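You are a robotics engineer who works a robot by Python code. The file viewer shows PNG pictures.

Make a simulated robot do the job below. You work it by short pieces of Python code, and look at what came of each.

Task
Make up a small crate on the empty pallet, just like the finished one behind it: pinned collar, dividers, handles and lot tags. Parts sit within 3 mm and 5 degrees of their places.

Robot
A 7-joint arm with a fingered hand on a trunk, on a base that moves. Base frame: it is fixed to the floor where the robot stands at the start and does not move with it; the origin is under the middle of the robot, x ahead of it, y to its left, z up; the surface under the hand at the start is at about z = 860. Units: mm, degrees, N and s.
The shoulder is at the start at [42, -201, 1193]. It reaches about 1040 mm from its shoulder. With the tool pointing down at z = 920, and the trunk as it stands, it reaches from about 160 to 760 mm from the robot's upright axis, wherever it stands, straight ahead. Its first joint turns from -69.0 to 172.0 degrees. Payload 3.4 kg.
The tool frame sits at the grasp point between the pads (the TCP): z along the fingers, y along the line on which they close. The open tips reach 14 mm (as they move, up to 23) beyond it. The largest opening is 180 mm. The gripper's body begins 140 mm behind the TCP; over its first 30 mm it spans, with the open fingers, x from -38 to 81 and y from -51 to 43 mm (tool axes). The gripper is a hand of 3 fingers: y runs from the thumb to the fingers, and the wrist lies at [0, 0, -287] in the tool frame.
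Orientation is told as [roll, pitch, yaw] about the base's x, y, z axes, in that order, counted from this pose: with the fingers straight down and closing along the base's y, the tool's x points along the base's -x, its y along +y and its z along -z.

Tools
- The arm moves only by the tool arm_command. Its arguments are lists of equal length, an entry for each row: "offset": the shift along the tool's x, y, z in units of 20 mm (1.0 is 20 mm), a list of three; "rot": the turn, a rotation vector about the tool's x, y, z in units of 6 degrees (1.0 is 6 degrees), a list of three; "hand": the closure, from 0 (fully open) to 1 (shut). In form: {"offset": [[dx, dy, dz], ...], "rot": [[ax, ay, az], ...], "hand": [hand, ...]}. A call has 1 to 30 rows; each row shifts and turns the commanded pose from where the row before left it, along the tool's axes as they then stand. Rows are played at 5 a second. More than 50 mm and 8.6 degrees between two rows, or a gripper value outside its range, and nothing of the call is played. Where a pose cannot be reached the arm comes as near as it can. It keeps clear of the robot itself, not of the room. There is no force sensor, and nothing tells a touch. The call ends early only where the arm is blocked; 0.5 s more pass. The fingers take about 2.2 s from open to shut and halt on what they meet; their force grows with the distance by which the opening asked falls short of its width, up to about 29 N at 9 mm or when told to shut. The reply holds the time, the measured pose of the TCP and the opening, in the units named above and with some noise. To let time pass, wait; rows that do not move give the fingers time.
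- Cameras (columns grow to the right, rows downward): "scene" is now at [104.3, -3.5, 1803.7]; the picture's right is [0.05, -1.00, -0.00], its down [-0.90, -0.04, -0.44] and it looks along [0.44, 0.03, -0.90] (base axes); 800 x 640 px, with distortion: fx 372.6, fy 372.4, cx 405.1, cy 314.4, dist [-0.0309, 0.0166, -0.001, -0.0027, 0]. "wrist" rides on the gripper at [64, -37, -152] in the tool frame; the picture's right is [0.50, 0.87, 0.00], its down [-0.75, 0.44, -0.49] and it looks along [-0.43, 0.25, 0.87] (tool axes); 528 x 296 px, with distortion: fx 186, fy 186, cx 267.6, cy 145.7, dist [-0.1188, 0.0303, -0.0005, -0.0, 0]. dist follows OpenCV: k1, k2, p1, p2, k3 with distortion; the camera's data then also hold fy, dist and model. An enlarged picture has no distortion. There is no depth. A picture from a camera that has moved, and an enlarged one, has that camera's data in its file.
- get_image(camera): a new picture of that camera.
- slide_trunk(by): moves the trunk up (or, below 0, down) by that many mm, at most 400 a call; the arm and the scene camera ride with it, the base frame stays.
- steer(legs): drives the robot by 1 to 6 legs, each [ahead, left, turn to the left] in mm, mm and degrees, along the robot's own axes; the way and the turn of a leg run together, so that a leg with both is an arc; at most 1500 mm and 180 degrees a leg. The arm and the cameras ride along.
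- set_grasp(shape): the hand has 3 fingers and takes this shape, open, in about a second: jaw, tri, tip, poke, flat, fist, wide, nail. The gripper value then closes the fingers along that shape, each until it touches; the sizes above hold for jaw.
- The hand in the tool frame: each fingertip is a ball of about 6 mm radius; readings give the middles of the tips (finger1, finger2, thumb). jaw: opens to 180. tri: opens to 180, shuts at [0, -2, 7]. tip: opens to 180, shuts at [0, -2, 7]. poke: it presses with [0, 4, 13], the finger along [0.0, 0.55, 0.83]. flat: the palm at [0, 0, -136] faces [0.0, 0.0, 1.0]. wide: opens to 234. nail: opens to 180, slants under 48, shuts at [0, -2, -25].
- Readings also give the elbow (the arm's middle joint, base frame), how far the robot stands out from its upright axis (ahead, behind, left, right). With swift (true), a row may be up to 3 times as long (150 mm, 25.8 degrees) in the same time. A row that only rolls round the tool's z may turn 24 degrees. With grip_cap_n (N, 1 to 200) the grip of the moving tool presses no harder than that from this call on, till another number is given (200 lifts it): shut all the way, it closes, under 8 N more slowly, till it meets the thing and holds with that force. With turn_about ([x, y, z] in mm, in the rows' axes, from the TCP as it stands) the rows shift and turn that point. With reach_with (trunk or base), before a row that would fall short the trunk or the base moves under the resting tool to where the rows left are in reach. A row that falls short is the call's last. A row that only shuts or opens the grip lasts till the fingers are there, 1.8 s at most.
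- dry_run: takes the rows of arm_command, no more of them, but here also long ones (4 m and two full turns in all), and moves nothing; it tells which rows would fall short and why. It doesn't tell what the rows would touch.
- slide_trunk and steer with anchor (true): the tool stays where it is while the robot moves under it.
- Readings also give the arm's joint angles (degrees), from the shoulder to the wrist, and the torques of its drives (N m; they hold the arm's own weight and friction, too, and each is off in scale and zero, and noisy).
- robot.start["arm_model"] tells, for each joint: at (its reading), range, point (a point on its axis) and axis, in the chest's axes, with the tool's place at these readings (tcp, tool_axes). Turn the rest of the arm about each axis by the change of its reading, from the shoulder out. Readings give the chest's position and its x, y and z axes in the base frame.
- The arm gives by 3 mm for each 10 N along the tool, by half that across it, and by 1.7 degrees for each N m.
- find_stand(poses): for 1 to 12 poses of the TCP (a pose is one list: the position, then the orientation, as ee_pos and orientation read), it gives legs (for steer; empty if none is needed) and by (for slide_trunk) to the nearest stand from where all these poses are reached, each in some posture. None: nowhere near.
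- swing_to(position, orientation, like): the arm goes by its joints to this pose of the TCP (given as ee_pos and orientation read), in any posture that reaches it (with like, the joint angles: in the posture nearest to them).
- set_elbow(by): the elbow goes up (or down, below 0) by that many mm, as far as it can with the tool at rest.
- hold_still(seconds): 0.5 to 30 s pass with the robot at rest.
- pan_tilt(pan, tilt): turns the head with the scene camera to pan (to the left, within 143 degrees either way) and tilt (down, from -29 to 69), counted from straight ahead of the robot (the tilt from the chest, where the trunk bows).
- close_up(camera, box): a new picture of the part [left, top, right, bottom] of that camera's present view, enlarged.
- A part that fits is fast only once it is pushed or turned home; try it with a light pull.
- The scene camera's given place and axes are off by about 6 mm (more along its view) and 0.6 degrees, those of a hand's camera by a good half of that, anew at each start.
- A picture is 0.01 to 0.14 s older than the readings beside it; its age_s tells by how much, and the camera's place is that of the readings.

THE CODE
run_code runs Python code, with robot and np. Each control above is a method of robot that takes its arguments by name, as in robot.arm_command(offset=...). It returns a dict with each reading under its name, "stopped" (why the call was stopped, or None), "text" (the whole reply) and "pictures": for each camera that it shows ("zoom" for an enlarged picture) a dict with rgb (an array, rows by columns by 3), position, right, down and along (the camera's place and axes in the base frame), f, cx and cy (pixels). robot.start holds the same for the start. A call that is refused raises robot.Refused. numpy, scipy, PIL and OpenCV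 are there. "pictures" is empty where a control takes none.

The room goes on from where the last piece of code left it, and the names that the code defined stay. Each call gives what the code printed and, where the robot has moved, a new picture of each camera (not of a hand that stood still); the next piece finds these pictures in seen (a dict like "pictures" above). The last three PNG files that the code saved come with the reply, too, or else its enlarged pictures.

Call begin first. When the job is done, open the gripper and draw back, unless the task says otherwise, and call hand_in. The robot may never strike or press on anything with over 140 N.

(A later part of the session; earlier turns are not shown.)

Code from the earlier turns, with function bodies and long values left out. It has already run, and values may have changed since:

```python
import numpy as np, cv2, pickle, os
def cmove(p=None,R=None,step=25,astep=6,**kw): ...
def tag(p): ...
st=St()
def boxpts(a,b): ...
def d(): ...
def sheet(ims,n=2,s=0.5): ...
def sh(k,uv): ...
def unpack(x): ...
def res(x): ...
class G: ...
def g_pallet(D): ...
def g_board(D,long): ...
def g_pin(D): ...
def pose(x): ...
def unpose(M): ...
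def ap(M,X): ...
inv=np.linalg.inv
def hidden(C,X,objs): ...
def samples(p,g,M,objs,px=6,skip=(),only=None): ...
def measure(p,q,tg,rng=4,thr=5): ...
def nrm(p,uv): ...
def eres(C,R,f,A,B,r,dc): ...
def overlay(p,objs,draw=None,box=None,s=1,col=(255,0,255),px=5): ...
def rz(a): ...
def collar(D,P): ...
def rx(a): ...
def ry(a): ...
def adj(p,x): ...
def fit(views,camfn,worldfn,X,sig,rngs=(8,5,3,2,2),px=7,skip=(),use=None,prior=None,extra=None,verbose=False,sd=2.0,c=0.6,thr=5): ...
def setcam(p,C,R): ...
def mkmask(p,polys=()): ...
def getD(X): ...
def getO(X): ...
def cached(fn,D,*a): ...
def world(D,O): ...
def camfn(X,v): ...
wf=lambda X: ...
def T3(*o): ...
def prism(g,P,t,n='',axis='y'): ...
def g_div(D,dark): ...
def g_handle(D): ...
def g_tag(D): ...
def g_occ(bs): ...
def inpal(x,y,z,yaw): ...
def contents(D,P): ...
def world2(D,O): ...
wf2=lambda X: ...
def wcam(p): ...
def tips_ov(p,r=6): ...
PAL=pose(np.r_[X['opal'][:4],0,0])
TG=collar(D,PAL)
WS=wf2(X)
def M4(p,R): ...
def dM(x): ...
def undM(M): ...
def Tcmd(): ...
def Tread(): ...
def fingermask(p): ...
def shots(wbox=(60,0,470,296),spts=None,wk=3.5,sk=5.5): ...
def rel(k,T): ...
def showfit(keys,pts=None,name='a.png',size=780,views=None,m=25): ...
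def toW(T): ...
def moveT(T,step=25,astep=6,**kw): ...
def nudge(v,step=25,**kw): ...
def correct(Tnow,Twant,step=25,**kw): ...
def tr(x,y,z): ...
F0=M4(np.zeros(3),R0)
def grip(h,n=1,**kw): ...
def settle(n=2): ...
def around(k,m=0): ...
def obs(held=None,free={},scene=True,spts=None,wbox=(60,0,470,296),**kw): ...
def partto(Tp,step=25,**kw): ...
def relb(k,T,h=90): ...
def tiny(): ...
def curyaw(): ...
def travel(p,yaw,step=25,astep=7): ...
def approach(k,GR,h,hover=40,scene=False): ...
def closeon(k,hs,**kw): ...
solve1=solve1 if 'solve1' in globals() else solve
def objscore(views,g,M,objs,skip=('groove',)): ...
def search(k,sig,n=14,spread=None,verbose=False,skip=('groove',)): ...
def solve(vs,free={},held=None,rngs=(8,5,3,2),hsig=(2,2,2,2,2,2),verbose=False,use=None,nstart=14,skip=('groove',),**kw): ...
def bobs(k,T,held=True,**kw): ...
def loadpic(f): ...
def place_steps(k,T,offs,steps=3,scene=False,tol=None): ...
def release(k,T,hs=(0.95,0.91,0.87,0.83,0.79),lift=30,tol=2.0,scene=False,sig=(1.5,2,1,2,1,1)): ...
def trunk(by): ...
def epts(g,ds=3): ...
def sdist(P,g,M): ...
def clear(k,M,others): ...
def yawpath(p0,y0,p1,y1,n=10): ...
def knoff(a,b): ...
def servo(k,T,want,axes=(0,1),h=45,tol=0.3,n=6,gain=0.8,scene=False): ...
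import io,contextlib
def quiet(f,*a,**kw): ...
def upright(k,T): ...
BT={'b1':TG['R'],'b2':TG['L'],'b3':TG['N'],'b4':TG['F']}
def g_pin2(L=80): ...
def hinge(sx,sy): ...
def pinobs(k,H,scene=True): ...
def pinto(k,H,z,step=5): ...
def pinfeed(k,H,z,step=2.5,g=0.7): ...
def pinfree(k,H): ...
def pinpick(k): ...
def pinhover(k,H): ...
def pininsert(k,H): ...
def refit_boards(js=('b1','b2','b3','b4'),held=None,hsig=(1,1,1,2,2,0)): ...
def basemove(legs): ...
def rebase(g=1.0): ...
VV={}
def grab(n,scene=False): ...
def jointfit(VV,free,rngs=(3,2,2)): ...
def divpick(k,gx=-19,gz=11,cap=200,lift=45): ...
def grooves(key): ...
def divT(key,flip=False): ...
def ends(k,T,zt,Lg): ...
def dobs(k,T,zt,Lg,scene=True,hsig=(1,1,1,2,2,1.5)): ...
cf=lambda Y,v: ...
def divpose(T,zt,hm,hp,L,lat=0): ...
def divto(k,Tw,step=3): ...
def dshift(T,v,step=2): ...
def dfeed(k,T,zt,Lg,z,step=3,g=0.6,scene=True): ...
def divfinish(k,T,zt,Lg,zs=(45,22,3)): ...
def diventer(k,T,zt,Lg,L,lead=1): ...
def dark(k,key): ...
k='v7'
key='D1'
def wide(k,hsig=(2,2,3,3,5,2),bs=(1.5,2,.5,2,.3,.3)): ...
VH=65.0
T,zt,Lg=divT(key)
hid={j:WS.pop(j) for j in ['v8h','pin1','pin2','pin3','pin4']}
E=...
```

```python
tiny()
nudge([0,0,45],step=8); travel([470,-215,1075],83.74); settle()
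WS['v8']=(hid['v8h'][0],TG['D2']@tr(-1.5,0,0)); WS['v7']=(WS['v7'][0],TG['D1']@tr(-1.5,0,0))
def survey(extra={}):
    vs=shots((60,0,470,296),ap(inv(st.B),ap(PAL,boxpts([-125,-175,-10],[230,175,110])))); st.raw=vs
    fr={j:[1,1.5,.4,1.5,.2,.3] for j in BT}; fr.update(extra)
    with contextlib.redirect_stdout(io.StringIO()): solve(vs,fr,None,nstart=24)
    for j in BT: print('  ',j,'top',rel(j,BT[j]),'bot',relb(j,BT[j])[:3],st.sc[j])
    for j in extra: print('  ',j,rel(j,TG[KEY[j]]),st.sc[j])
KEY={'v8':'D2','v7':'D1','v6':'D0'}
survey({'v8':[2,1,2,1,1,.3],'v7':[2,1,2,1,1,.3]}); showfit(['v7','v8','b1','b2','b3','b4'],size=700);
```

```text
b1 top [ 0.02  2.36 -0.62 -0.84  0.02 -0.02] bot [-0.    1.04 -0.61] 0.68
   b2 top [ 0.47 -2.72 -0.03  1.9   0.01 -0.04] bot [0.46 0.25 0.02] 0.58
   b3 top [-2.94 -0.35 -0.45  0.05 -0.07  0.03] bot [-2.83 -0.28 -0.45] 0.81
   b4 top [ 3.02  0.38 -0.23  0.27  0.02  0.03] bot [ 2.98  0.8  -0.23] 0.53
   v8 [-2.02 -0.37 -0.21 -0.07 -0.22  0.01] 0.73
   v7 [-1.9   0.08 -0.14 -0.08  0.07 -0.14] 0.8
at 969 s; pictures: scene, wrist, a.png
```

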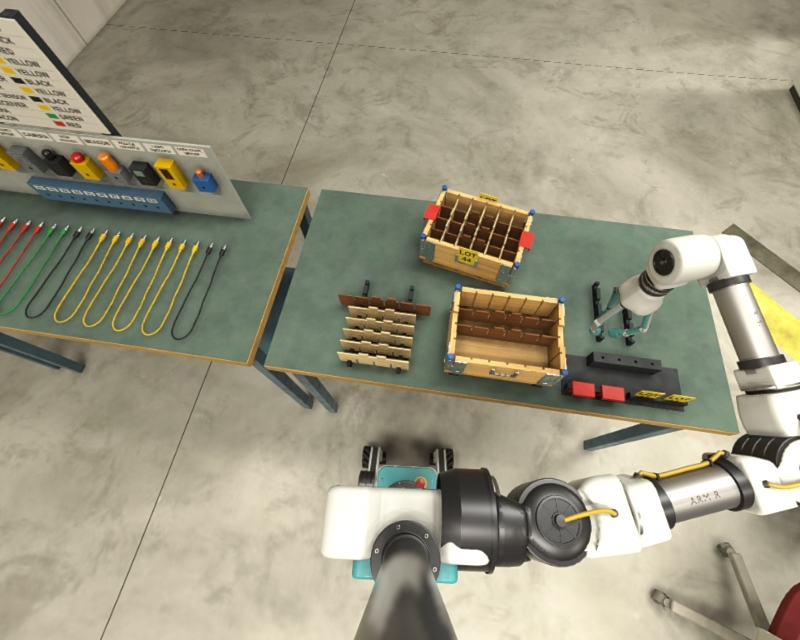

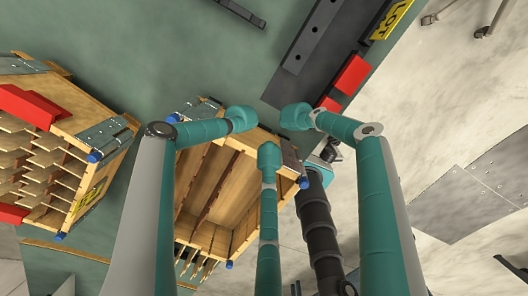

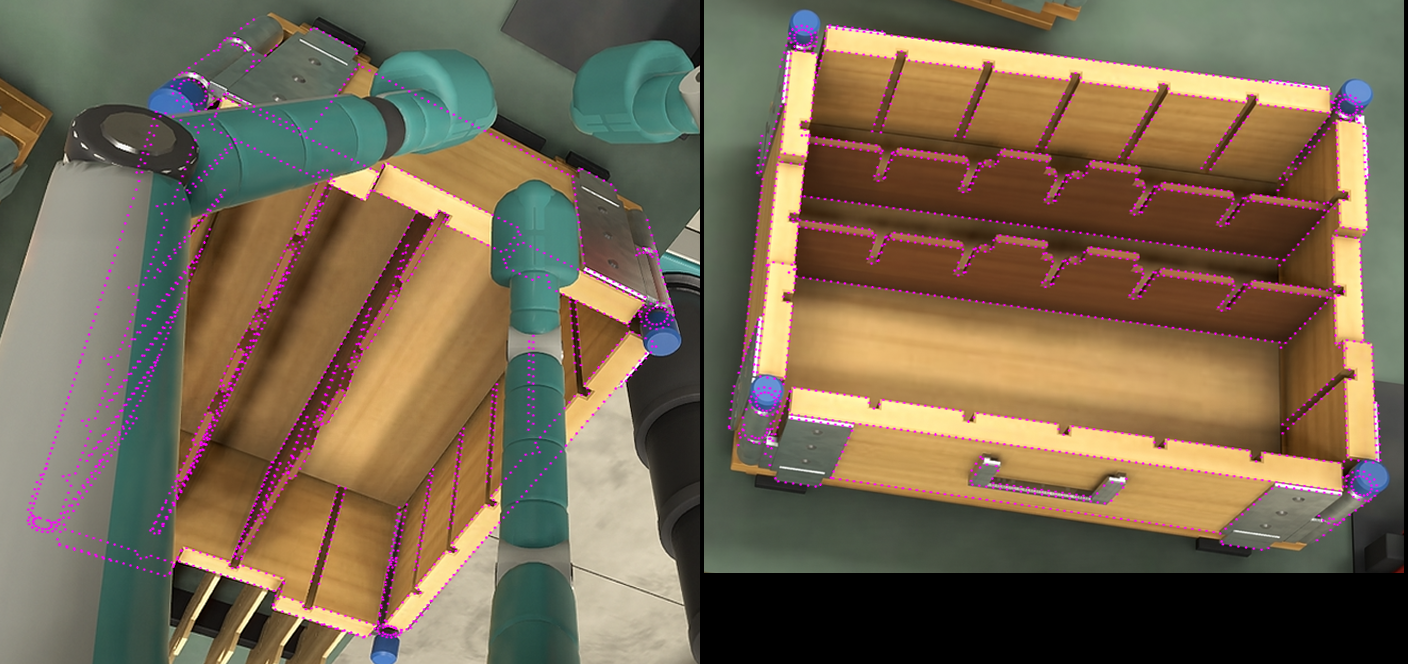

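```python
def cobs(extra=('v8','v7'),scene=True,quietly=False):
    vs=shots((60,0,470,296),ap(inv(st.B),ap(PAL,boxpts([-125,-175,-10],[230,175,110]))) if scene else None); st.raw=vs
    fr={j:[1,1,.3,1,.2,.3] for j in BT}; fr.update({j:[1,.5,.3,.5,.3,.2] for j in extra})
    with contextlib.redirect_stdout(io.StringIO()): solve(vs,fr,None,nstart=14)
    print('  '+' | '.join('%s top %.1f,%.1f z%.1f tilt %.1f (%.2f)'%(j,*rel(j,BT[j])[:4],st.sc[j]) for j in BT),'|',' '.join('%s %.1f,%.1f,%.1f'%(j,*rel(j,TG[KEY[j]])[:3]) for j in extra))
k='b3'; grip(0.79); Tg=pose(unpose(WS[k][1])[:4])@tr(20,5.5,-3)@F0
travel([Tg[0,3],Tg[1,3],1060],83.74); moveT(tr(0,0,25)@Tg,step=10); settle(); cobs()
Tg=pose(unpose(WS[k][1])[:4])@tr(20,5.5,-3)@F0
correct(st.T,Tg,step=6); settle()
for h in (0.84,0.88,0.92): grip(h,2)
grip(1.0,1,grip_cap_n=15); w,f=grip(1.0,3); print(w,f.tolist()); cobs()
for i in range(2):
    nudge(PAL[:3,:3]@[0,1.5,0],step=0.7); settle(); cobs(); print(st.r['joint torques'])
tiny()
```

```text
b1 top 0.1,2.3 z-0.6 tilt -0.8 (0.56) | b2 top 0.2,-2.6 z0.5 tilt 1.6 (0.62) | b3 top -2.6,0.2 z0.3 tilt -0.3 (0.67) | b4 top 3.0,0.2 z-0.2 tilt 0.1 (0.56) | v8 -1.9,-0.1,-0.3 v7 -1.9,0.5,0.2
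19.5 [[5.3, 4.2, 3.7], [-5.1, 3.6, 4.0], [0.2, -16.5, 6.0]]
  b1 top 0.2,2.5 z-0.6 tilt -0.9 (0.54) | b2 top 0.0,-2.9 z0.7 tilt 2.0 (0.63) | b3 top -2.6,-0.5 z0.8 tilt 0.2 (0.70) | b4 top 3.1,0.2 z-0.2 tilt 0.3 (0.55) | v8 -1.9,-0.1,-0.2 v7 -2.0,0.7,0.5
  b1 top -0.1,2.3 z-0.6 tilt -0.7 (0.56) | b2 top 0.4,-2.7 z0.4 tilt 1.9 (0.62) | b3 top -1.3,-1.4 z0.1 tilt 0.7 (0.72) | b4 top 3.0,0.4 z-0.1 tilt 0.3 (0.55) | v8 -2.0,-0.4,0.1 v7 -2.0,0.2,0.6
[19.16, 2.04, 13.3, -0.1, 1.01, -0.19, -0.07]
  b1 top -0.1,1.9 z-0.6 tilt -0.6 (0.52) | b2 top 0.4,-2.6 z0.3 tilt 1.9 (0.60) | b3 top -0.5,-1.8 z-0.2 tilt 1.0 (0.75) | b4 top 3.0,0.4 z-0.1 tilt 0.3 (0.55) | v8 -2.0,-0.2,0.1 v7 -2.0,0.3,0.5
[19.67, 2.92, 13.12, -0.19, 0.91, -0.22, -0.06]
at 986 s; pictures: scene, wrist, a.png
```

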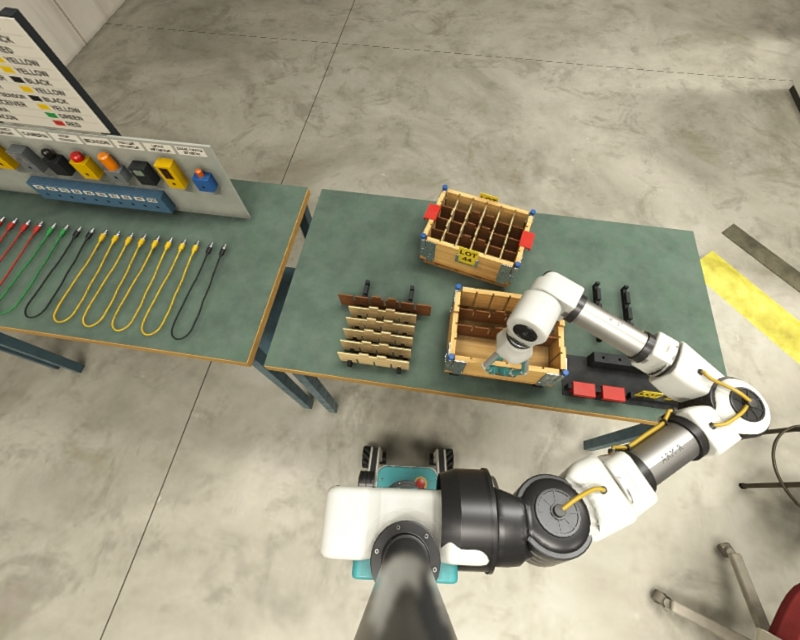

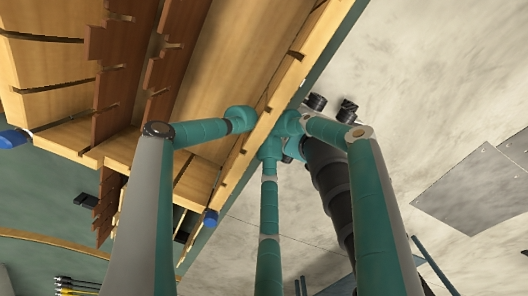

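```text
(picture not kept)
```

```python
nudge(PAL[:3,:3]@[-1.2,0.9,0],step=0.7); settle(); cobs()
def letgo(k):
    for h in (0.95,0.91,0.87,0.83,0.79): w,f=grip(h,2)
    settle(); cobs(); assert np.abs(rel(k,BT[k])[:3]).max()<3.5 and st.sc[k]>.45
    nudge([0,0,25],step=6); settle(); cobs(); assert np.abs(rel(k,BT[k])[:3]).max()<3.5 and st.sc[k]>.45
letgo('b3')
k='b4'; GRf=tr(20,5.5,-3)@F0; Tg=pose(unpose(WS[k][1])[:4])@GRf
nudge([0,0,35]); travel([500,0,1060],173.74); travel([Tg[0,3],Tg[1,3],1060],263.74); moveT(tr(0,0,25)@Tg,step=10); settle(); cobs()
Tg=pose(unpose(WS[k][1])[:4])@GRf
correct(st.T,Tg,step=6); settle()
for h in (0.84,0.88,0.92): grip(h,2)
grip(1.0,1,grip_cap_n=15); w,f=grip(1.0,3); print(w,f.tolist()); cobs()
for i in range(2):
    nudge(PAL[:3,:3]@[0,1.5,0],step=0.7); settle(); cobs(); print(st.r['joint torques'])
tiny()
```

```text
b1 top -0.0,1.3 z-0.7 tilt -0.3 (0.55) | b2 top 0.4,-2.1 z0.2 tilt 1.5 (0.62) | b3 top 0.6,-0.4 z-0.3 tilt 0.1 (0.78) | b4 top 2.9,0.3 z-0.1 tilt 0.3 (0.56) | v8 -2.0,-0.2,-0.1 v7 -2.0,0.4,0.4
  b1 top 0.2,1.3 z-0.7 tilt -0.1 (0.55) | b2 top 0.1,-1.9 z0.4 tilt 1.4 (0.63) | b3 top 0.9,0.1 z0.2 tilt -0.5 (0.65) | b4 top 2.9,0.2 z-0.2 tilt 0.3 (0.53) | v8 -1.9,-0.1,-0.2 v7 -1.8,0.7,0.4
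  b1 top 0.0,1.3 z-0.7 tilt -0.0 (0.55) | b2 top 0.2,-2.0 z0.4 tilt 1.3 (0.63) | b3 top 0.9,0.1 z0.4 tilt -0.1 (0.65) | b4 top 2.9,0.2 z-0.1 tilt 0.3 (0.56) | v8 -1.9,-0.1,-0.3 v7 -2.0,0.7,0.7
  b1 top -0.0,1.4 z-0.4 tilt -0.1 (0.58) | b2 top 0.1,-2.1 z0.4 tilt 1.5 (0.69) | b3 top 0.5,-0.4 z0.1 tilt 0.1 (0.78) | b4 top 2.9,0.4 z-0.2 tilt 0.1 (0.85) | v8 -2.0,-0.3,-0.1 v7 -2.0,0.0,-0.1
18.8 [[5.2, 4.3, 4.8], [-5.7, 3.7, 5.7], [-0.2, -16.5, 6.3]]
  b1 top 0.0,1.3 z-0.2 tilt 0.1 (0.57) | b2 top 0.1,-1.8 z0.5 tilt 1.3 (0.68) | b3 top 0.5,-0.4 z0.0 tilt 0.1 (0.78) | b4 top 2.7,-0.1 z-0.2 tilt 0.5 (0.86) | v8 -2.0,-0.3,-0.2 v7 -2.1,0.0,-0.1
  b1 top 0.0,1.2 z-0.2 tilt 0.3 (0.57) | b2 top 0.0,-1.2 z0.5 tilt 0.9 (0.68) | b3 top 0.5,-0.4 z-0.1 tilt 0.1 (0.78) | b4 top 2.5,-0.3 z-0.2 tilt 0.5 (0.85) | v8 -2.0,-0.3,-0.2 v7 -2.1,0.0,-0.1
[26.03, 0.81, 13.76, 0.36, 1.2, -0.2, -0.01]
  b1 top -0.0,1.3 z-0.3 tilt 0.1 (0.62) | b2 top 0.0,-0.5 z0.5 tilt 0.5 (0.69) | b3 top 0.5,-0.4 z-0.1 tilt 0.1 (0.81) | b4 top 0.7,-0.9 z-0.2 tilt 0.6 (0.86) | v8 -2.0,-0.4,-0.3 v7 -2.0,-0.0,-0.2
[27.3, 0.59, 14.74, 0.42, 1.4, -0.24, -0.08]
at 1017 s; pictures: scene, wrist, a.png
```

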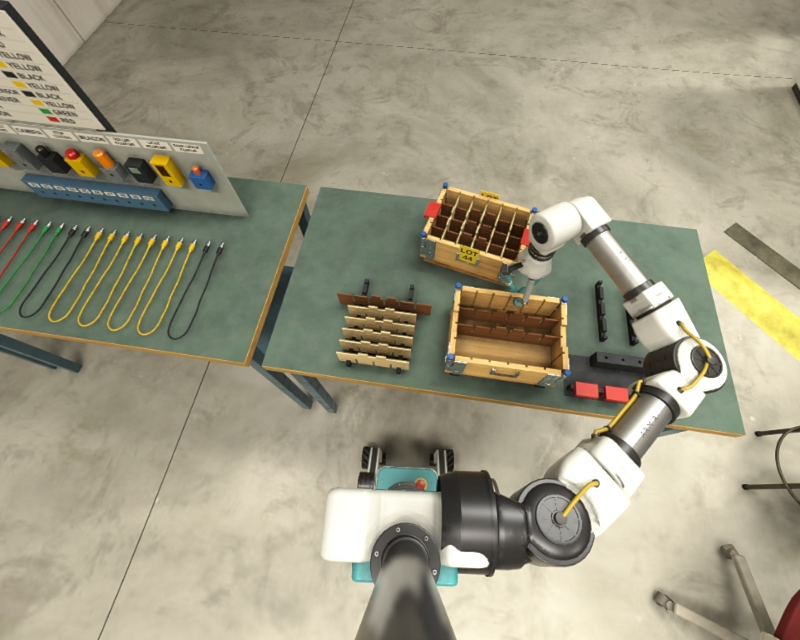

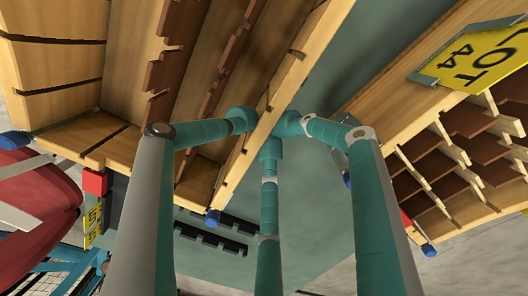

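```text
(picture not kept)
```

```python
nudge(PAL[:3,:3]@[0.8,1.0,0],step=0.7); settle(); cobs()
letgo('b4')
k='b1'; GRf=tr(14,5.5,-14)@F0; Tg=pose(unpose(WS[k][1])[:4])@GRf
nudge([0,0,35]); travel([Tg[0,3],Tg[1,3],1060],173.74); moveT(tr(0,0,30)@Tg,step=10); settle(); cobs()
Tg=pose(unpose(WS[k][1])[:4])@GRf
correct(st.T,Tg,step=6); settle()
for h in (0.84,0.88,0.92): grip(h,2)
grip(1.0,1,grip_cap_n=15); w,f=grip(1.0,3); print(w,f.tolist()); cobs(); print(relb('b1',BT['b1']))
nudge(PAL[:3,:3]@[0,1.0,0],step=0.7); settle(); cobs(); print(relb('b1',BT['b1']),st.r['joint torques'])
tiny()
```

```text
b1 top -0.1,0.9 z-0.3 tilt 0.3 (0.61) | b2 top 0.1,-0.4 z0.5 tilt 0.4 (0.70) | b3 top 0.5,-0.4 z-0.1 tilt 0.1 (0.81) | b4 top -0.3,0.8 z-0.3 tilt -0.0 (0.86) | v8 -1.6,-0.4,-0.2 v7 -1.7,-0.1,-0.2
  b1 top -0.1,0.8 z-0.3 tilt 0.3 (0.63) | b2 top 0.1,-0.4 z0.5 tilt 0.5 (0.71) | b3 top 0.6,-0.4 z-0.0 tilt 0.1 (0.81) | b4 top -0.3,0.8 z-0.3 tilt 0.0 (0.86) | v8 -1.6,-0.4,-0.2 v7 -1.6,-0.0,-0.2
  b1 top -0.1,0.9 z-0.3 tilt 0.1 (0.64) | b2 top 0.0,-0.4 z0.5 tilt 0.5 (0.71) | b3 top 0.5,-0.4 z-0.1 tilt 0.1 (0.83) | b4 top -0.3,0.8 z-0.3 tilt -0.0 (0.85) | v8 -1.6,-0.4,-0.2 v7 -1.5,-0.0,-0.2
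  b1 top 0.4,2.1 z-0.5 tilt -0.1 (0.56) | b2 top -0.0,-0.3 z0.5 tilt 0.4 (0.70) | b3 top 0.7,-0.2 z0.1 tilt 0.1 (0.70) | b4 top -0.4,0.8 z-0.4 tilt 0.0 (0.74) | v8 -1.2,0.1,0.6 v7 -3.0,0.4,0.5
17.8 [[4.0, 3.9, 4.6], [-4.9, 4.7, 4.4], [-0.2, -17.0, 6.9]]
  b1 top 0.3,2.2 z-0.8 tilt -0.2 (0.59) | b2 top 0.0,-0.3 z0.5 tilt 0.4 (0.71) | b3 top 0.3,-0.3 z0.0 tilt 0.1 (0.71) | b4 top -0.1,0.8 z-0.4 tilt 0.1 (0.80) | v8 -1.3,0.2,0.9 v7 -3.1,0.3,0.4
[ 0.28  1.92 -0.77 -0.18  0.    0.01]
  b1 top 0.0,0.5 z-0.3 tilt -0.3 (0.41) | b2 top 0.0,-0.5 z0.5 tilt 0.5 (0.69) | b3 top 0.1,-0.3 z0.2 tilt 0.1 (0.66) | b4 top -0.0,0.8 z-0.4 tilt 0.0 (0.76) | v8 -0.1,-0.1,0.5 v7 -1.1,0.2,0.2
[ 0.1   0.01 -0.33 -0.3  -0.04  0.02] [16.54, 3.35, 12.93, 0.22, 1.25, -0.11, -0.02]
at 1043 s; pictures: scene, wrist, a.png
```

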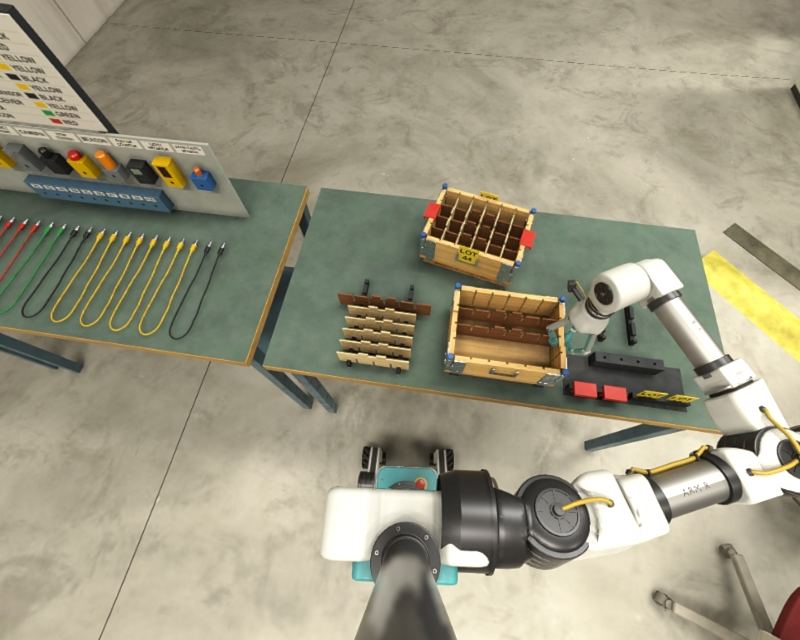

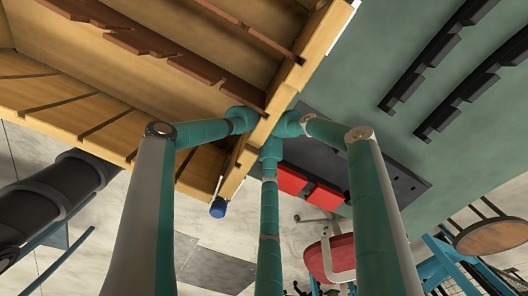

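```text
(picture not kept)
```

```python
for j,x in dict(b2=[0.15,-0.3,0.1],b3=[0.5,-0.4,0.0],b4=[-0.3,0.8,0.0]).items():
    r=rel(j,BT[j]); WS[j]=(WS[j][0],BT[j]@pose([x[0],x[1],-0.15,r[5]]))
def robs(js,T=None,new=True):
    if new: st.raw=shots((60,0,470,296),ap(inv(st.B),ap(PAL,boxpts([-125,-175,-10],[230,175,110]))))
    with contextlib.redirect_stdout(io.StringIO()): solve(st.raw,{j:[1,1,.2,.7,.15,.2] for j in js},None,nstart=20)
    print('  '+' | '.join('%s %s (%.2f)'%(j,rel(j,BT[j] if j in BT else TG[KEY[j]]),st.sc[j]) for j in js),'med %.2f'%st.info['med'])
robs(['b1','v7','v8'],new=False); print(relb('b1',BT['b1'])); showfit(['b1','v7','v8','b3','b4'],size=700);
```

```text
b1 [-0.13 -0.96 -0.23  1.01 -0.02  0.05] (0.70) | v7 [-0.06  0.08  0.15  0.02 -0.09 -0.  ] (0.77) | v8 [-0.03 -0.13  0.54  0.14 -0.18  0.03] (0.76) med 0.25
[-0.1   0.63 -0.22  1.01 -0.02  0.05]
at 1043 s; pictures: a.png
```

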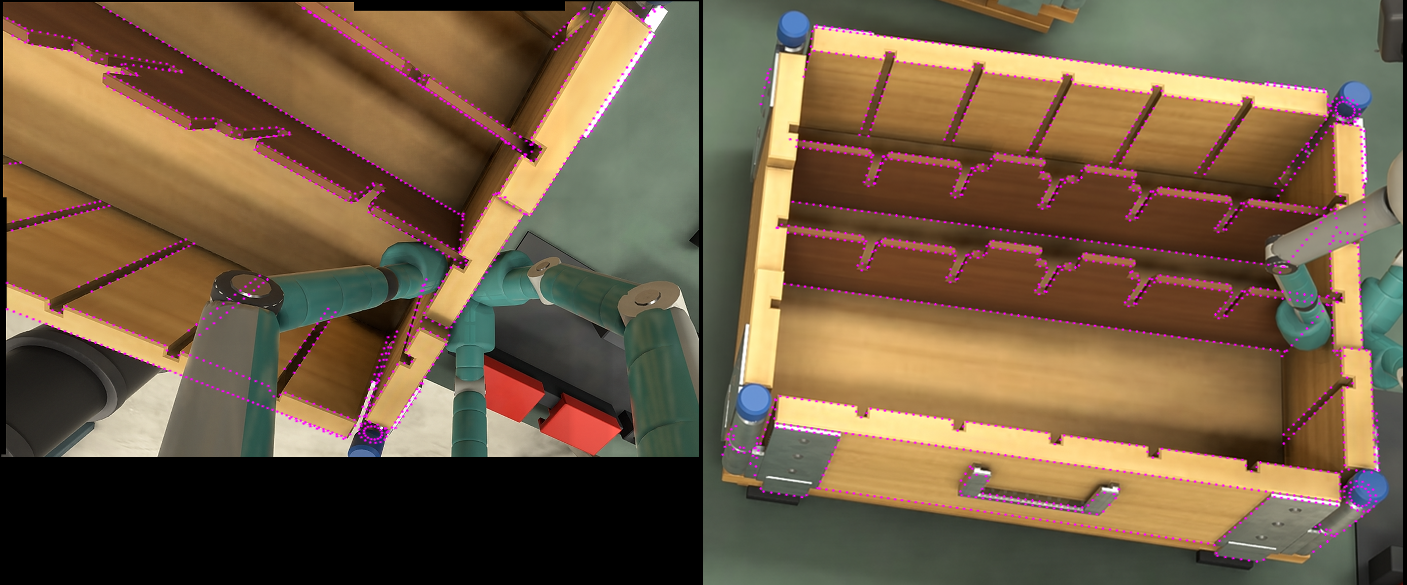

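```python
nudge(PAL[:3,:3]@[0,-0.8,0]); 
for h in (0.95,0.91,0.87,0.83,0.79): w,f=grip(h,2)
settle(); robs(['b1','v7','v8']); assert abs(rel('b1',BT['b1'])[1])<2 and st.sc['b1']>.5
nudge([0,0,30],step=6); settle(); robs(['b1','v7','v8']); assert abs(rel('b1',BT['b1'])[1])<2 and st.sc['b1']>.5
for j in ['pin1','pin2','pin3','pin4']: WS[j]=hid[j]
def multiview(extra):
    global VV
    VV={}
    def grab(n,scene=False):
        settle(); vs=shots((60,0,470,296),ap(inv(st.B),boxpts([370,-170,900],[760,200,1010])) if scene else None); st.raw=vs
        with contextlib.redirect_stdout(io.StringIO()): solve1(vs,rngs=(6,4,3,2))
        for v in vs: VV[v+n]=st.vs[v]
    if st.cp[2]<1070: nudge([0,0,1080-st.cp[2]])
    travel([560,30,1080],173.74); grab('2')
    travel([470,70,1080],263.74); grab('3')
    travel([470,40,1080],173.74); travel([530,-50,1080],83.74); grab('1')
    travel([460,0,1080],20); grab('4')
    travel([520,260,1080],83.74); grab('0',True)
    fr={j:[.6,.6,.2,.3,.05,.3] for j in BT}; fr.update({'pin%d'%i:[1,1,1,1,1,0] for i in range(1,5)}); fr['pal']=[1,1,.05,.02,.02,.3]; fr.update({j:[1,1,1,.5,.3,.3] for j in extra})
    Y,info=jointfit(VV,fr,rngs=(4,3,2,2)); print('pal',undM(inv(PAL)@WS['pal'][1]))
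    for j in BT: print(j,rel(j,BT[j]))
    for j in extra: print(j,rel(j,TG[KEY[j]]))
    for i in range(1,5): print('pin',unpose(inv(PAL)@WS['pin%d'%i][1])[[0,1,2,4,5]])
multiview(['v7','v8']); tiny()
```

```text
b1 [-0.08  0.71 -0.32 -0.04 -0.02  0.03] (0.74) | v7 [ 0.01  0.09  0.14  0.02 -0.09 -0.01] (0.76) | v8 [ 0.05 -0.12  0.57  0.18 -0.16  0.02] (0.79) med 0.24
  b1 [-0.15  0.76 -0.34 -0.03 -0.01  0.02] (0.73) | v7 [-0.    0.04  0.05  0.02 -0.06 -0.02] (0.79) | v8 [ 0.02 -0.19  0.46  0.15 -0.14  0.02] (0.73) med 0.24
joint 0.18032457858097495 0.9041885782821294
pal [ 0.09  0.02 -0.02 -0.01 -0.01 -0.02]
b1 [-0.2   0.92 -0.37  0.03 -0.01  0.01]
b2 [ 0.54 -0.39 -0.2   0.21  0.   -0.18]
b3 [ 0.22 -0.53 -0.32  0.11 -0.   -0.02]
b4 [-0.2   0.77 -0.25  0.05  0.01 -0.16]
v7 [-0.19  0.01 -0.14 -0.02 -0.04 -0.05]
v8 [-0.18 -0.38 -0.19 -0.08 -0.03 -0.06]
pin [ 104.19 -144.45  101.35   -0.09   -0.32]
pin [-103.72 -144.33  101.14    0.18    0.18]
pin [104.63 143.97 101.36   0.11  -0.12]
pin [-103.25  144.59  101.41    0.1     0.01]
at 1075 s; pictures: scene, wrist, a.png
```

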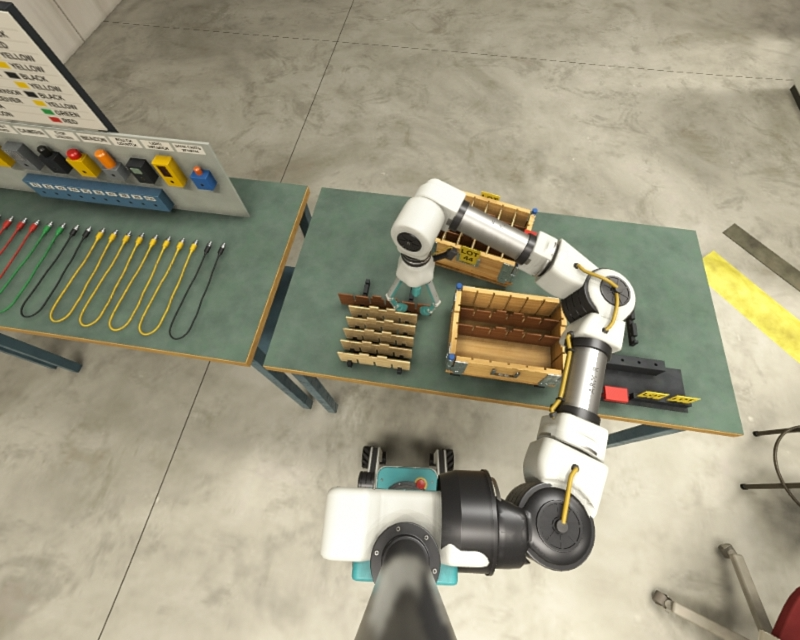

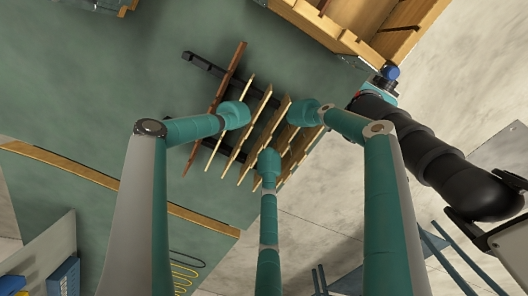

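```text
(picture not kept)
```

```python
def gturn(G0): return undM(inv(G0)@st.G)[4]
def diventer(k,T,zt,Lg,L,lead=1,E=None):
    o=1-lead; dh=7.5; hs=[0,0]; hs[lead]=2.0; hs[o]=2.0+dh
    for i in range(9):
        if E is not None:
            assert st.sc[k]>0.45
            if abs(E[lead,0])<0.5 and abs(E[o,0])<1.0 and E[:,2].min()>0.3 and 5<E[o,3]-E[lead,3]<10.5 and 0.3<E[lead,3]<4: break
        if E is None or abs(E[0,0]-E[1,0])>1.2 or abs(E[o,3]-E[lead,3]-dh)>2.5 or abs(rel(k,T)[3])>0.8: divto(k,divpose(T,zt,hs[0]+(i==0),hs[1]+(i==0),L))
        else: dshift(T,[0.75*(E[1,2]-E[0,2])/2,-0.8*(E[lead,0]*.8+E[o,0]*.2),0.8*(2-E[lead,3])])
        E=dobs(k,T,zt,Lg)
    else: raise RuntimeError('not aligned')
    G0=st.G.copy()
    dshift(T,[0.5*(E[1,2]-E[0,2])/2,-0.4*E[lead,0],-(E[o,3]-1.5)],step=1.5); E=dobs(k,T,zt,Lg)
    assert st.sc[k]>0.45 and abs(gturn(G0))<0.4 and E[lead,3]<-3.2,'lead corner not in'
    for i in range(5):
        if abs(E[o,0])<0.6 and E[o,2]>0.35: break
        Tw=T@tr((2*lead-1)*L,0,0); a=np.degrees(E[o,0]/(2*L))*(2*lead-1)*0.7*(abs(E[o,0])>=0.6)
        dx=0.8*((E[1,2]-E[0,2])/2)
        divto(k,T@tr(dx,0,0)@inv(T)@Tw@pose([0,0,0,a])@inv(Tw)@WS[k][1],step=1); E=dobs(k,T,zt,Lg)
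    assert E[o,2]>0.2 and abs(E[o,0])<0.9,'second corner not aligned'
    G0=st.G.copy()
    dshift(T,[0.5*(E[1,2]-E[0,2])/2,-0.3*E[o,0],-E[o,3]-7.5],step=1.5); E=dobs(k,T,zt,Lg)
    assert st.sc[k]>0.45 and abs(gturn(G0))<0.5 and E[:,3].max()<-5,'second corner not in'
    return E
def dfeed(k,T,zt,Lg,z,step=3,g=0.65,scene=True):
    r=rel(k,T); G0=st.G.copy(); Tw=T@dM(np.r_[r[:2]*(1-g),z,r[3:]*(1-g)])
    divto(k,Tw,step=step); E=dobs(k,T,zt,Lg,scene=scene); r=rel(k,T)
    assert st.sc[k]>0.45,'poor fit'
    assert r[2]<max(z,0)+2.0 and abs(r[4])<1.3 and abs(gturn(G0))<1.0,'did not advance'
    return E
def divhover(k,T,zt,Lg):
    nudge([0,0,1105-st.cp[2]],step=15); cmove([T[0,3]+10,250,1105],step=18); partto(T@tr(0,0,115),step=18,astep=4); partto(T@tr(0,0,zt+VH+18),step=6); settle()
    E=dobs(k,T,zt,Lg,hsig=(1.5,1.5,1.5,3,3,2)); assert st.sc[k]>0.5
k='v6'; key='D0'; T,zt,Lg=divT(key); print(undM(inv(TG[key])@T),zt,Lg); tiny()
divpick(k); divhover(k,T,zt,Lg); E=diventer(k,T,zt,Lg,140)
```

```text
[-0.58 -0.37 -0.    0.    0.   -0.07] 15.254275098247035 141.34831734476805

  part [-0.02 -0.05  0.01 -0.05 -0.12 -0.05] {'v6': np.float64(0.77)}

  at [ 0.82  0.92  0.89 -0.14  0.09 -0.09]
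  closed 6.2 [[2.1, 3.5, 6.1], [-3.8, 4.2, 4.6], [0.1, -7.3, 4.1]]
fit med 0.19 inl 0.90 true-cmd [ 1.84 -0.98 -3.65 -0.16  0.32  0.11] {'v6': ' w:n447/inl0.91 s:n253/inl0.92'}
  score {'v6': np.float64(0.79)}
  G [-20.57  -1.95   8.97   2.48   1.34   1.02]
  z 95.8 x -1.59 y -3.15 rot [-0.23  0.8  -0.34] | -end lat -2.58/-2.58 gap -1.1 h 17.5 | +end lat -4.23/-4.23 gap 3.9 h 13.6 | G [-20.5  -2.2   8.9   2.7   1.8   1.4] sc 0.76 m0.19
  z 87.5 x 1.36 y 0.80 rot [-0.23  1.27  0.21] | -end lat 0.03/0.03 gap 1.3 h 10.3 | +end lat 1.03/1.03 gap 1.5 h 4.1 | G [-20.5  -2.2   8.9   2.7   1.8   1.4] sc 0.74 m0.19
  z 85.4 x 1.58 y 0.36 rot [-0.24  1.28  0.19] | -end lat -0.38/-0.38 gap 1.5 h 8.3 | +end lat 0.55/0.55 gap 1.3 h 2.0 | G [-20.5  -2.2   8.9   2.7   1.8   1.4] sc 0.75 m0.19
  z 85.5 x 1.55 y 0.44 rot [-0.24  1.29  0.19] | -end lat -0.28/-0.28 gap 1.5 h 8.4 | +end lat 0.62/0.62 gap 1.3 h 2.1 | G [-20.5  -2.2   8.9   2.7   1.8   1.4] sc 0.76 m0.19
  z 86.1 x 1.33 y -0.74 rot [-0.25  1.29  0.18] | -end lat -1.47/-1.47 gap 1.3 h 9.0 | +end lat -0.59/-0.59 gap 1.5 h 2.7 | G [-20.5  -2.2   8.9   2.7   1.8   1.4] sc 0.73 m0.20
  z 85.6 x 1.88 y 0.34 rot [-0.24  1.29  0.19] | -end lat -0.40/-0.40 gap 1.8 h 8.5 | +end lat 0.52/0.52 gap 1.0 h 2.2 | G [-20.5  -2.2   8.9   2.7   1.8   1.4] sc 0.76 m0.19
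  z 85.0 x 1.53 y 0.18 rot [-0.24  1.3   0.18] | -end lat -0.52/-0.52 gap 1.4 h 8.0 | +end lat 0.34/0.34 gap 1.3 h 1.6 | G [-20.5  -2.2   8.9   2.7   1.8   1.4] sc 0.75 m0.19
  z 78.7 x 1.73 y 0.03 rot [-0.24  1.31  0.18] | -end lat -0.66/-0.66 gap 1.6 h 1.6 | +end lat 0.19/0.21 gap 1.1 h -4.7 | G [-20.5  -2.2   8.9   2.7   1.8   1.5] sc 0.75 m0.19
  z 78.2 x 1.30 y 0.76 rot [-0.28  1.26  0.01] | -end lat 0.43/0.43 gap 1.3 h 1.1 | +end lat 0.46/0.48 gap 1.5 h -5.1 | G [-20.5  -2.2   8.9   2.7   1.8   1.6] sc 0.75 m0.19
  z 69.8 x 0.74 y -0.01 rot [-0.26  1.36  0.1 ] | -end lat -0.54/-0.51 gap 0.6 h -7.1 | +end lat -0.07/-0.01 gap 2.2 h -13.8 | G [-20.5  -2.2   8.9   2.7   1.9   1.5] sc 0.76 m0.19
at 1114 s; pictures: scene, wrist, a.png
```

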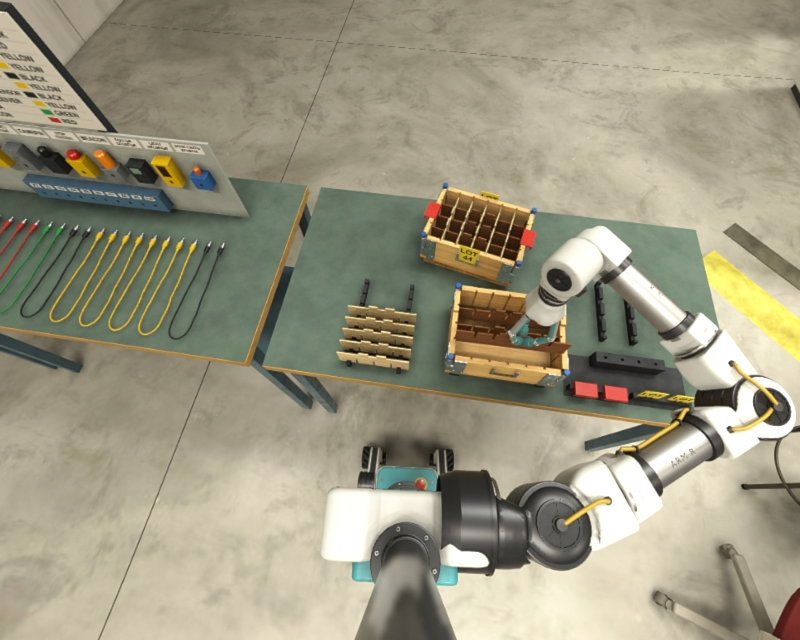

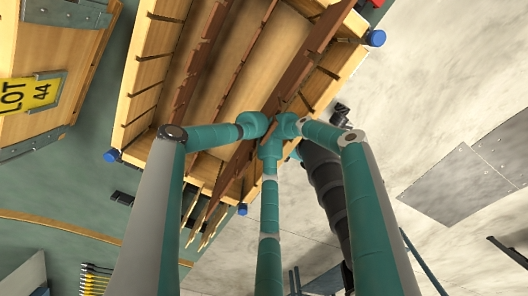

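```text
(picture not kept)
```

```python
def divdown(k,T,zt,Lg,L,zs,dx=0):
    G0=st.G.copy(); E=ends(k,T,zt,Lg); hh=E[:,3].min()-2
    divto(k,divpose(T,zt,hh,hh,L),step=2); E=dobs(k,T,zt,Lg); assert abs(gturn(G0))<0.8 and abs(E[0,3]-E[1,3])<4,'levelling failed'
    for z_ in zs[:-1]: dfeed(k,T,zt,Lg,z_)
    divfinish(k,T@tr(dx,0,0),zt,Lg,zs=zs[-1:])
divdown(k,T,zt,Lg,140,(50,34,18,3),dx=0.55); print(rel(k,TG[key]))
```

```text
z 64.6 x 0.77 y -0.19 rot [ 0.03  0.53 -0.15] | -end lat 0.20/0.19 gap 1.5 h -14.3 | +end lat -0.52/-0.53 gap 1.2 h -16.9 | G [-20.4  -2.2   8.9   2.7   2.    1.4] sc 0.76 m0.19
t: 1118.9
ee_pos: [441.7, -13.0, 1036.4]
orientation: [2.9, -2.2, 84.9]
grip_width: 6.2
shape: jaw
fingertips: [[2.1, 3.5, 6.1], [-3.8, 4.2, 4.6], [0.2, -6.5, 5.7]]
joint angles: [88.0, 68.7, -79.4, 113.2, -84.8, 97.9, 49.9]
joint torques: [19.98, 1.02, 13.56, -0.81, 0.99, -0.07, 0.01]
elbow: [223.7, -286.8, 1278.4]
joints allow a turn about the tool's z of: [120.0, -220.0]
trunk travel left (down, up): [-389.0, 153.0]
robot x, y, heading: [29.1, 259.2, -0.2]
stands out: [521.0, 275.0, 257.0, 631.0]
chest position: [40.1, 255.9, 1281.1]
chest axes: [[0.9998, -0.003, -0.0218], [0.0031, 1.0, 0.0053], [0.0218, -0.0054, 0.9997]]
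head pan, tilt: [2.9, 64.0]
Traceback (most recent call last):
  File "code107", line 7, in <module>
    divdown(k,T,zt,Lg,140,(50,34,18,3),dx=0.55); print(rel(k,TG[key]))
    ~~~~~~~^^^^^^^^^^^^^^^^^^^^^^^^^^^^^^^^^^^^
  File "code107", line 5, in divdown
    for z_ in zs[:-1]: dfeed(k,T,zt,Lg,z_)
                       ~~~~~^^^^^^^^^^^^^^
  File "code106", line 28, in dfeed
    divto(k,Tw,step=step); E=dobs(k,T,zt,Lg,scene=scene); r=rel(k,T)
    ~~~~~^^^^^^^^^^^^^^^^
  File "code89", line 6, in divto
    def divto(k,Tw,step=3): correct(WS[k][1],Tw,step=step,astep=1.0); settle()
                                                                      ~~~~~~^^
RuntimeError: deviation [ 1.65 -4.22 -4.05]
at 1119 s; pictures: scene, wrist, 4392_zoom.png, 4393_zoom.png, 4395_zoom.png
```

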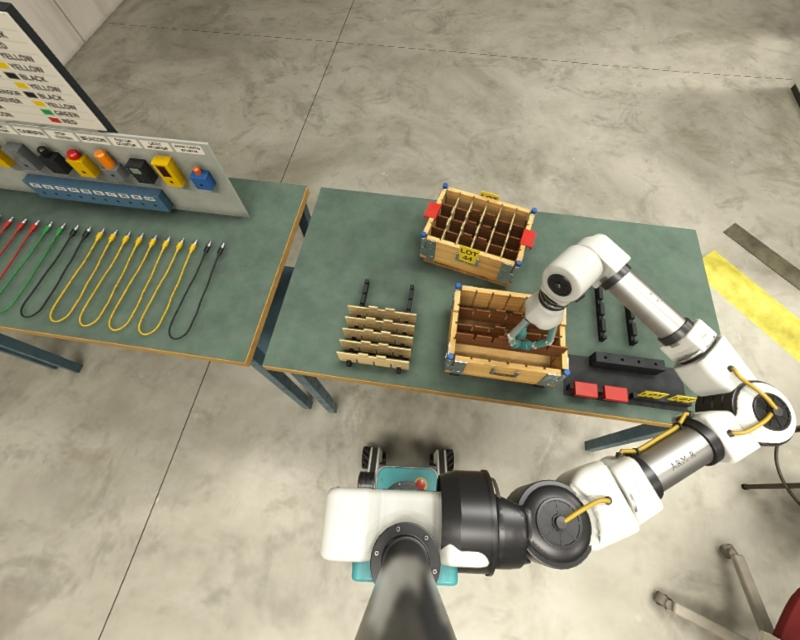

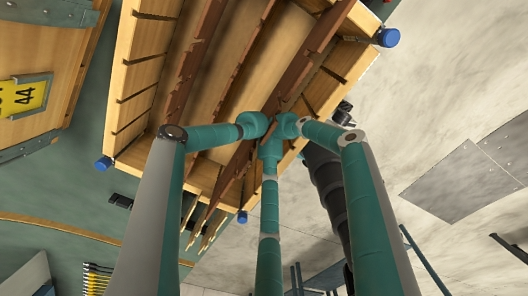

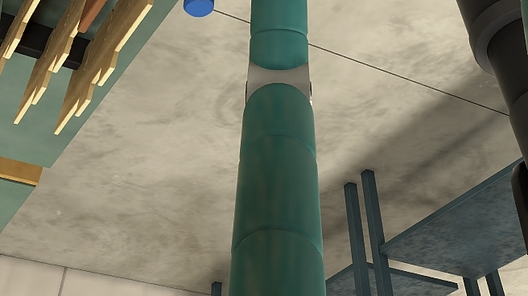

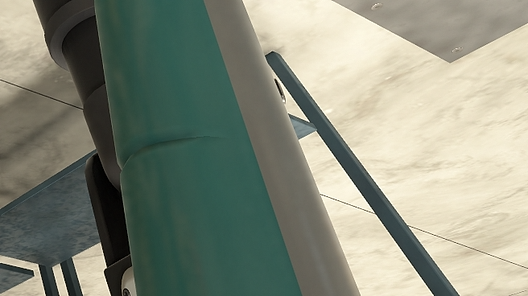

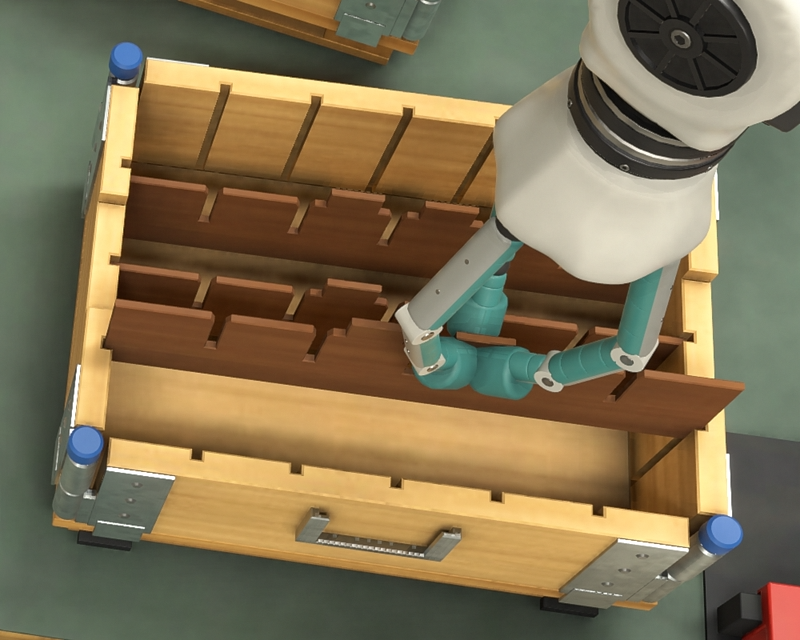

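```python
tiny(); dv=np.array([l[2]-l[1] for l in st.log[-24:]]); print(dv[::2].round(1).tolist())
E=dobs(k,T,zt,Lg); print(st.E)
```

```text
[[2.7, -1.9, -3.1], [2.9, -2.6, -2.5], [2.0, -2.9, -1.5], [1.8, -2.9, -1.4], [1.2, -2.1, -2.4], [2.2, -1.8, -1.4], [2.0, -1.5, -1.4], [2.1, -2.2, -1.5], [-0.1, -2.0, -2.1], [2.5, -3.1, -1.6], [1.4, -2.4, -2.4], [1.5, -3.8, -3.5]]
  z 49.9 x -0.32 y 0.06 rot [ 0.08  0.13 -0.13] | -end lat 0.46/0.42 gap 0.9 h -30.0 | +end lat -0.16/-0.20 gap 1.8 h -30.6 | G [-20.5  -2.1   9.1   2.8   2.1   1.4] sc 0.75 m0.19
[ 1.78 -1.96 -1.95 -0.31 -0.04 -0.04]
at 1119 s; pictures: a.png
```

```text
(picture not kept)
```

```python
tiny(); st.cp=st.cp+dv.mean(0)
for z_ in (34,18): dfeed(k,T,zt,Lg,z_)
divfinish(k,T@tr(0.55,0,0),zt,Lg,zs=(3,)); print(rel(k,TG[key]))
```

```text
z 33.6 x 0.64 y -0.24 rot [ 0.15  0.15 -0.15] | -end lat 0.28/0.16 gap 1.8 h -46.3 | +end lat -0.43/-0.55 gap 0.9 h -47.0 | G [-20.3  -2.2   9.    2.7   2.1   1.4] sc 0.73 m0.20
  z 18.8 x -0.14 y 0.21 rot [ 0.01  0.67 -0.09] | -end lat 0.46/0.44 gap 0.5 h -59.8 | +end lat -0.01/-0.02 gap 2.3 h -63.1 | G [-20.3  -2.1   9.3   2.9   2.7   1.4] sc 0.77 m0.19
  z 3.5 x -0.68 y 0.49 rot [-0.25  0.79 -0.02] | -end lat 0.26/0.54 gap -0.2 h -74.8 | +end lat 0.16/0.44 gap 2.9 h -78.7 | G [-20.4  -2.5   9.5   3.1   3.4   1.8] sc 0.75 m0.20
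  z -0.3 x -0.36 y 0.52 rot [-0.16 -0.03 -0.04] | -end lat 0.43/0.61 gap 1.0 h -80.7 | +end lat 0.24/0.42 gap 1.7 h -80.5 | G [-20.2  -2.3   9.2   3.2   3.1   1.8] sc 0.69 m0.21

  opened [[15.2, 7.7, 8.0], [-14.3, 9.4, 7.3], [0.1, -17.1, 7.5]] [-0.74  0.15  0.34  0.06 -0.02 -0.04] {'v6': np.float64(0.76)}

  lifted [-0.41  0.33 -0.29  0.01 -0.05 -0.03] {'v6': np.float64(0.71)}
[-0.44 -0.03 -0.29  0.01 -0.05 -0.1 ]
at 1134 s; pictures: scene, wrist, a.png
```

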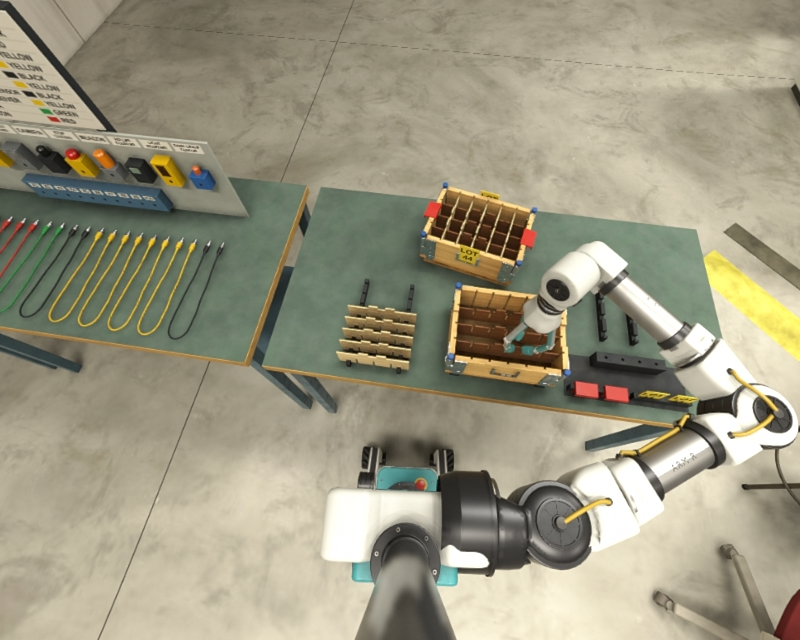

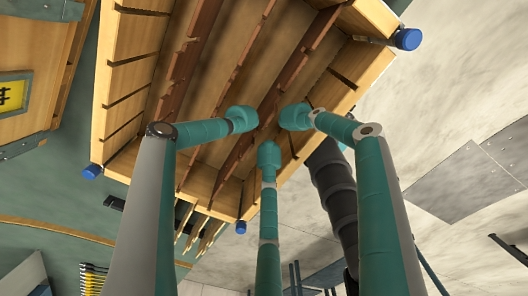

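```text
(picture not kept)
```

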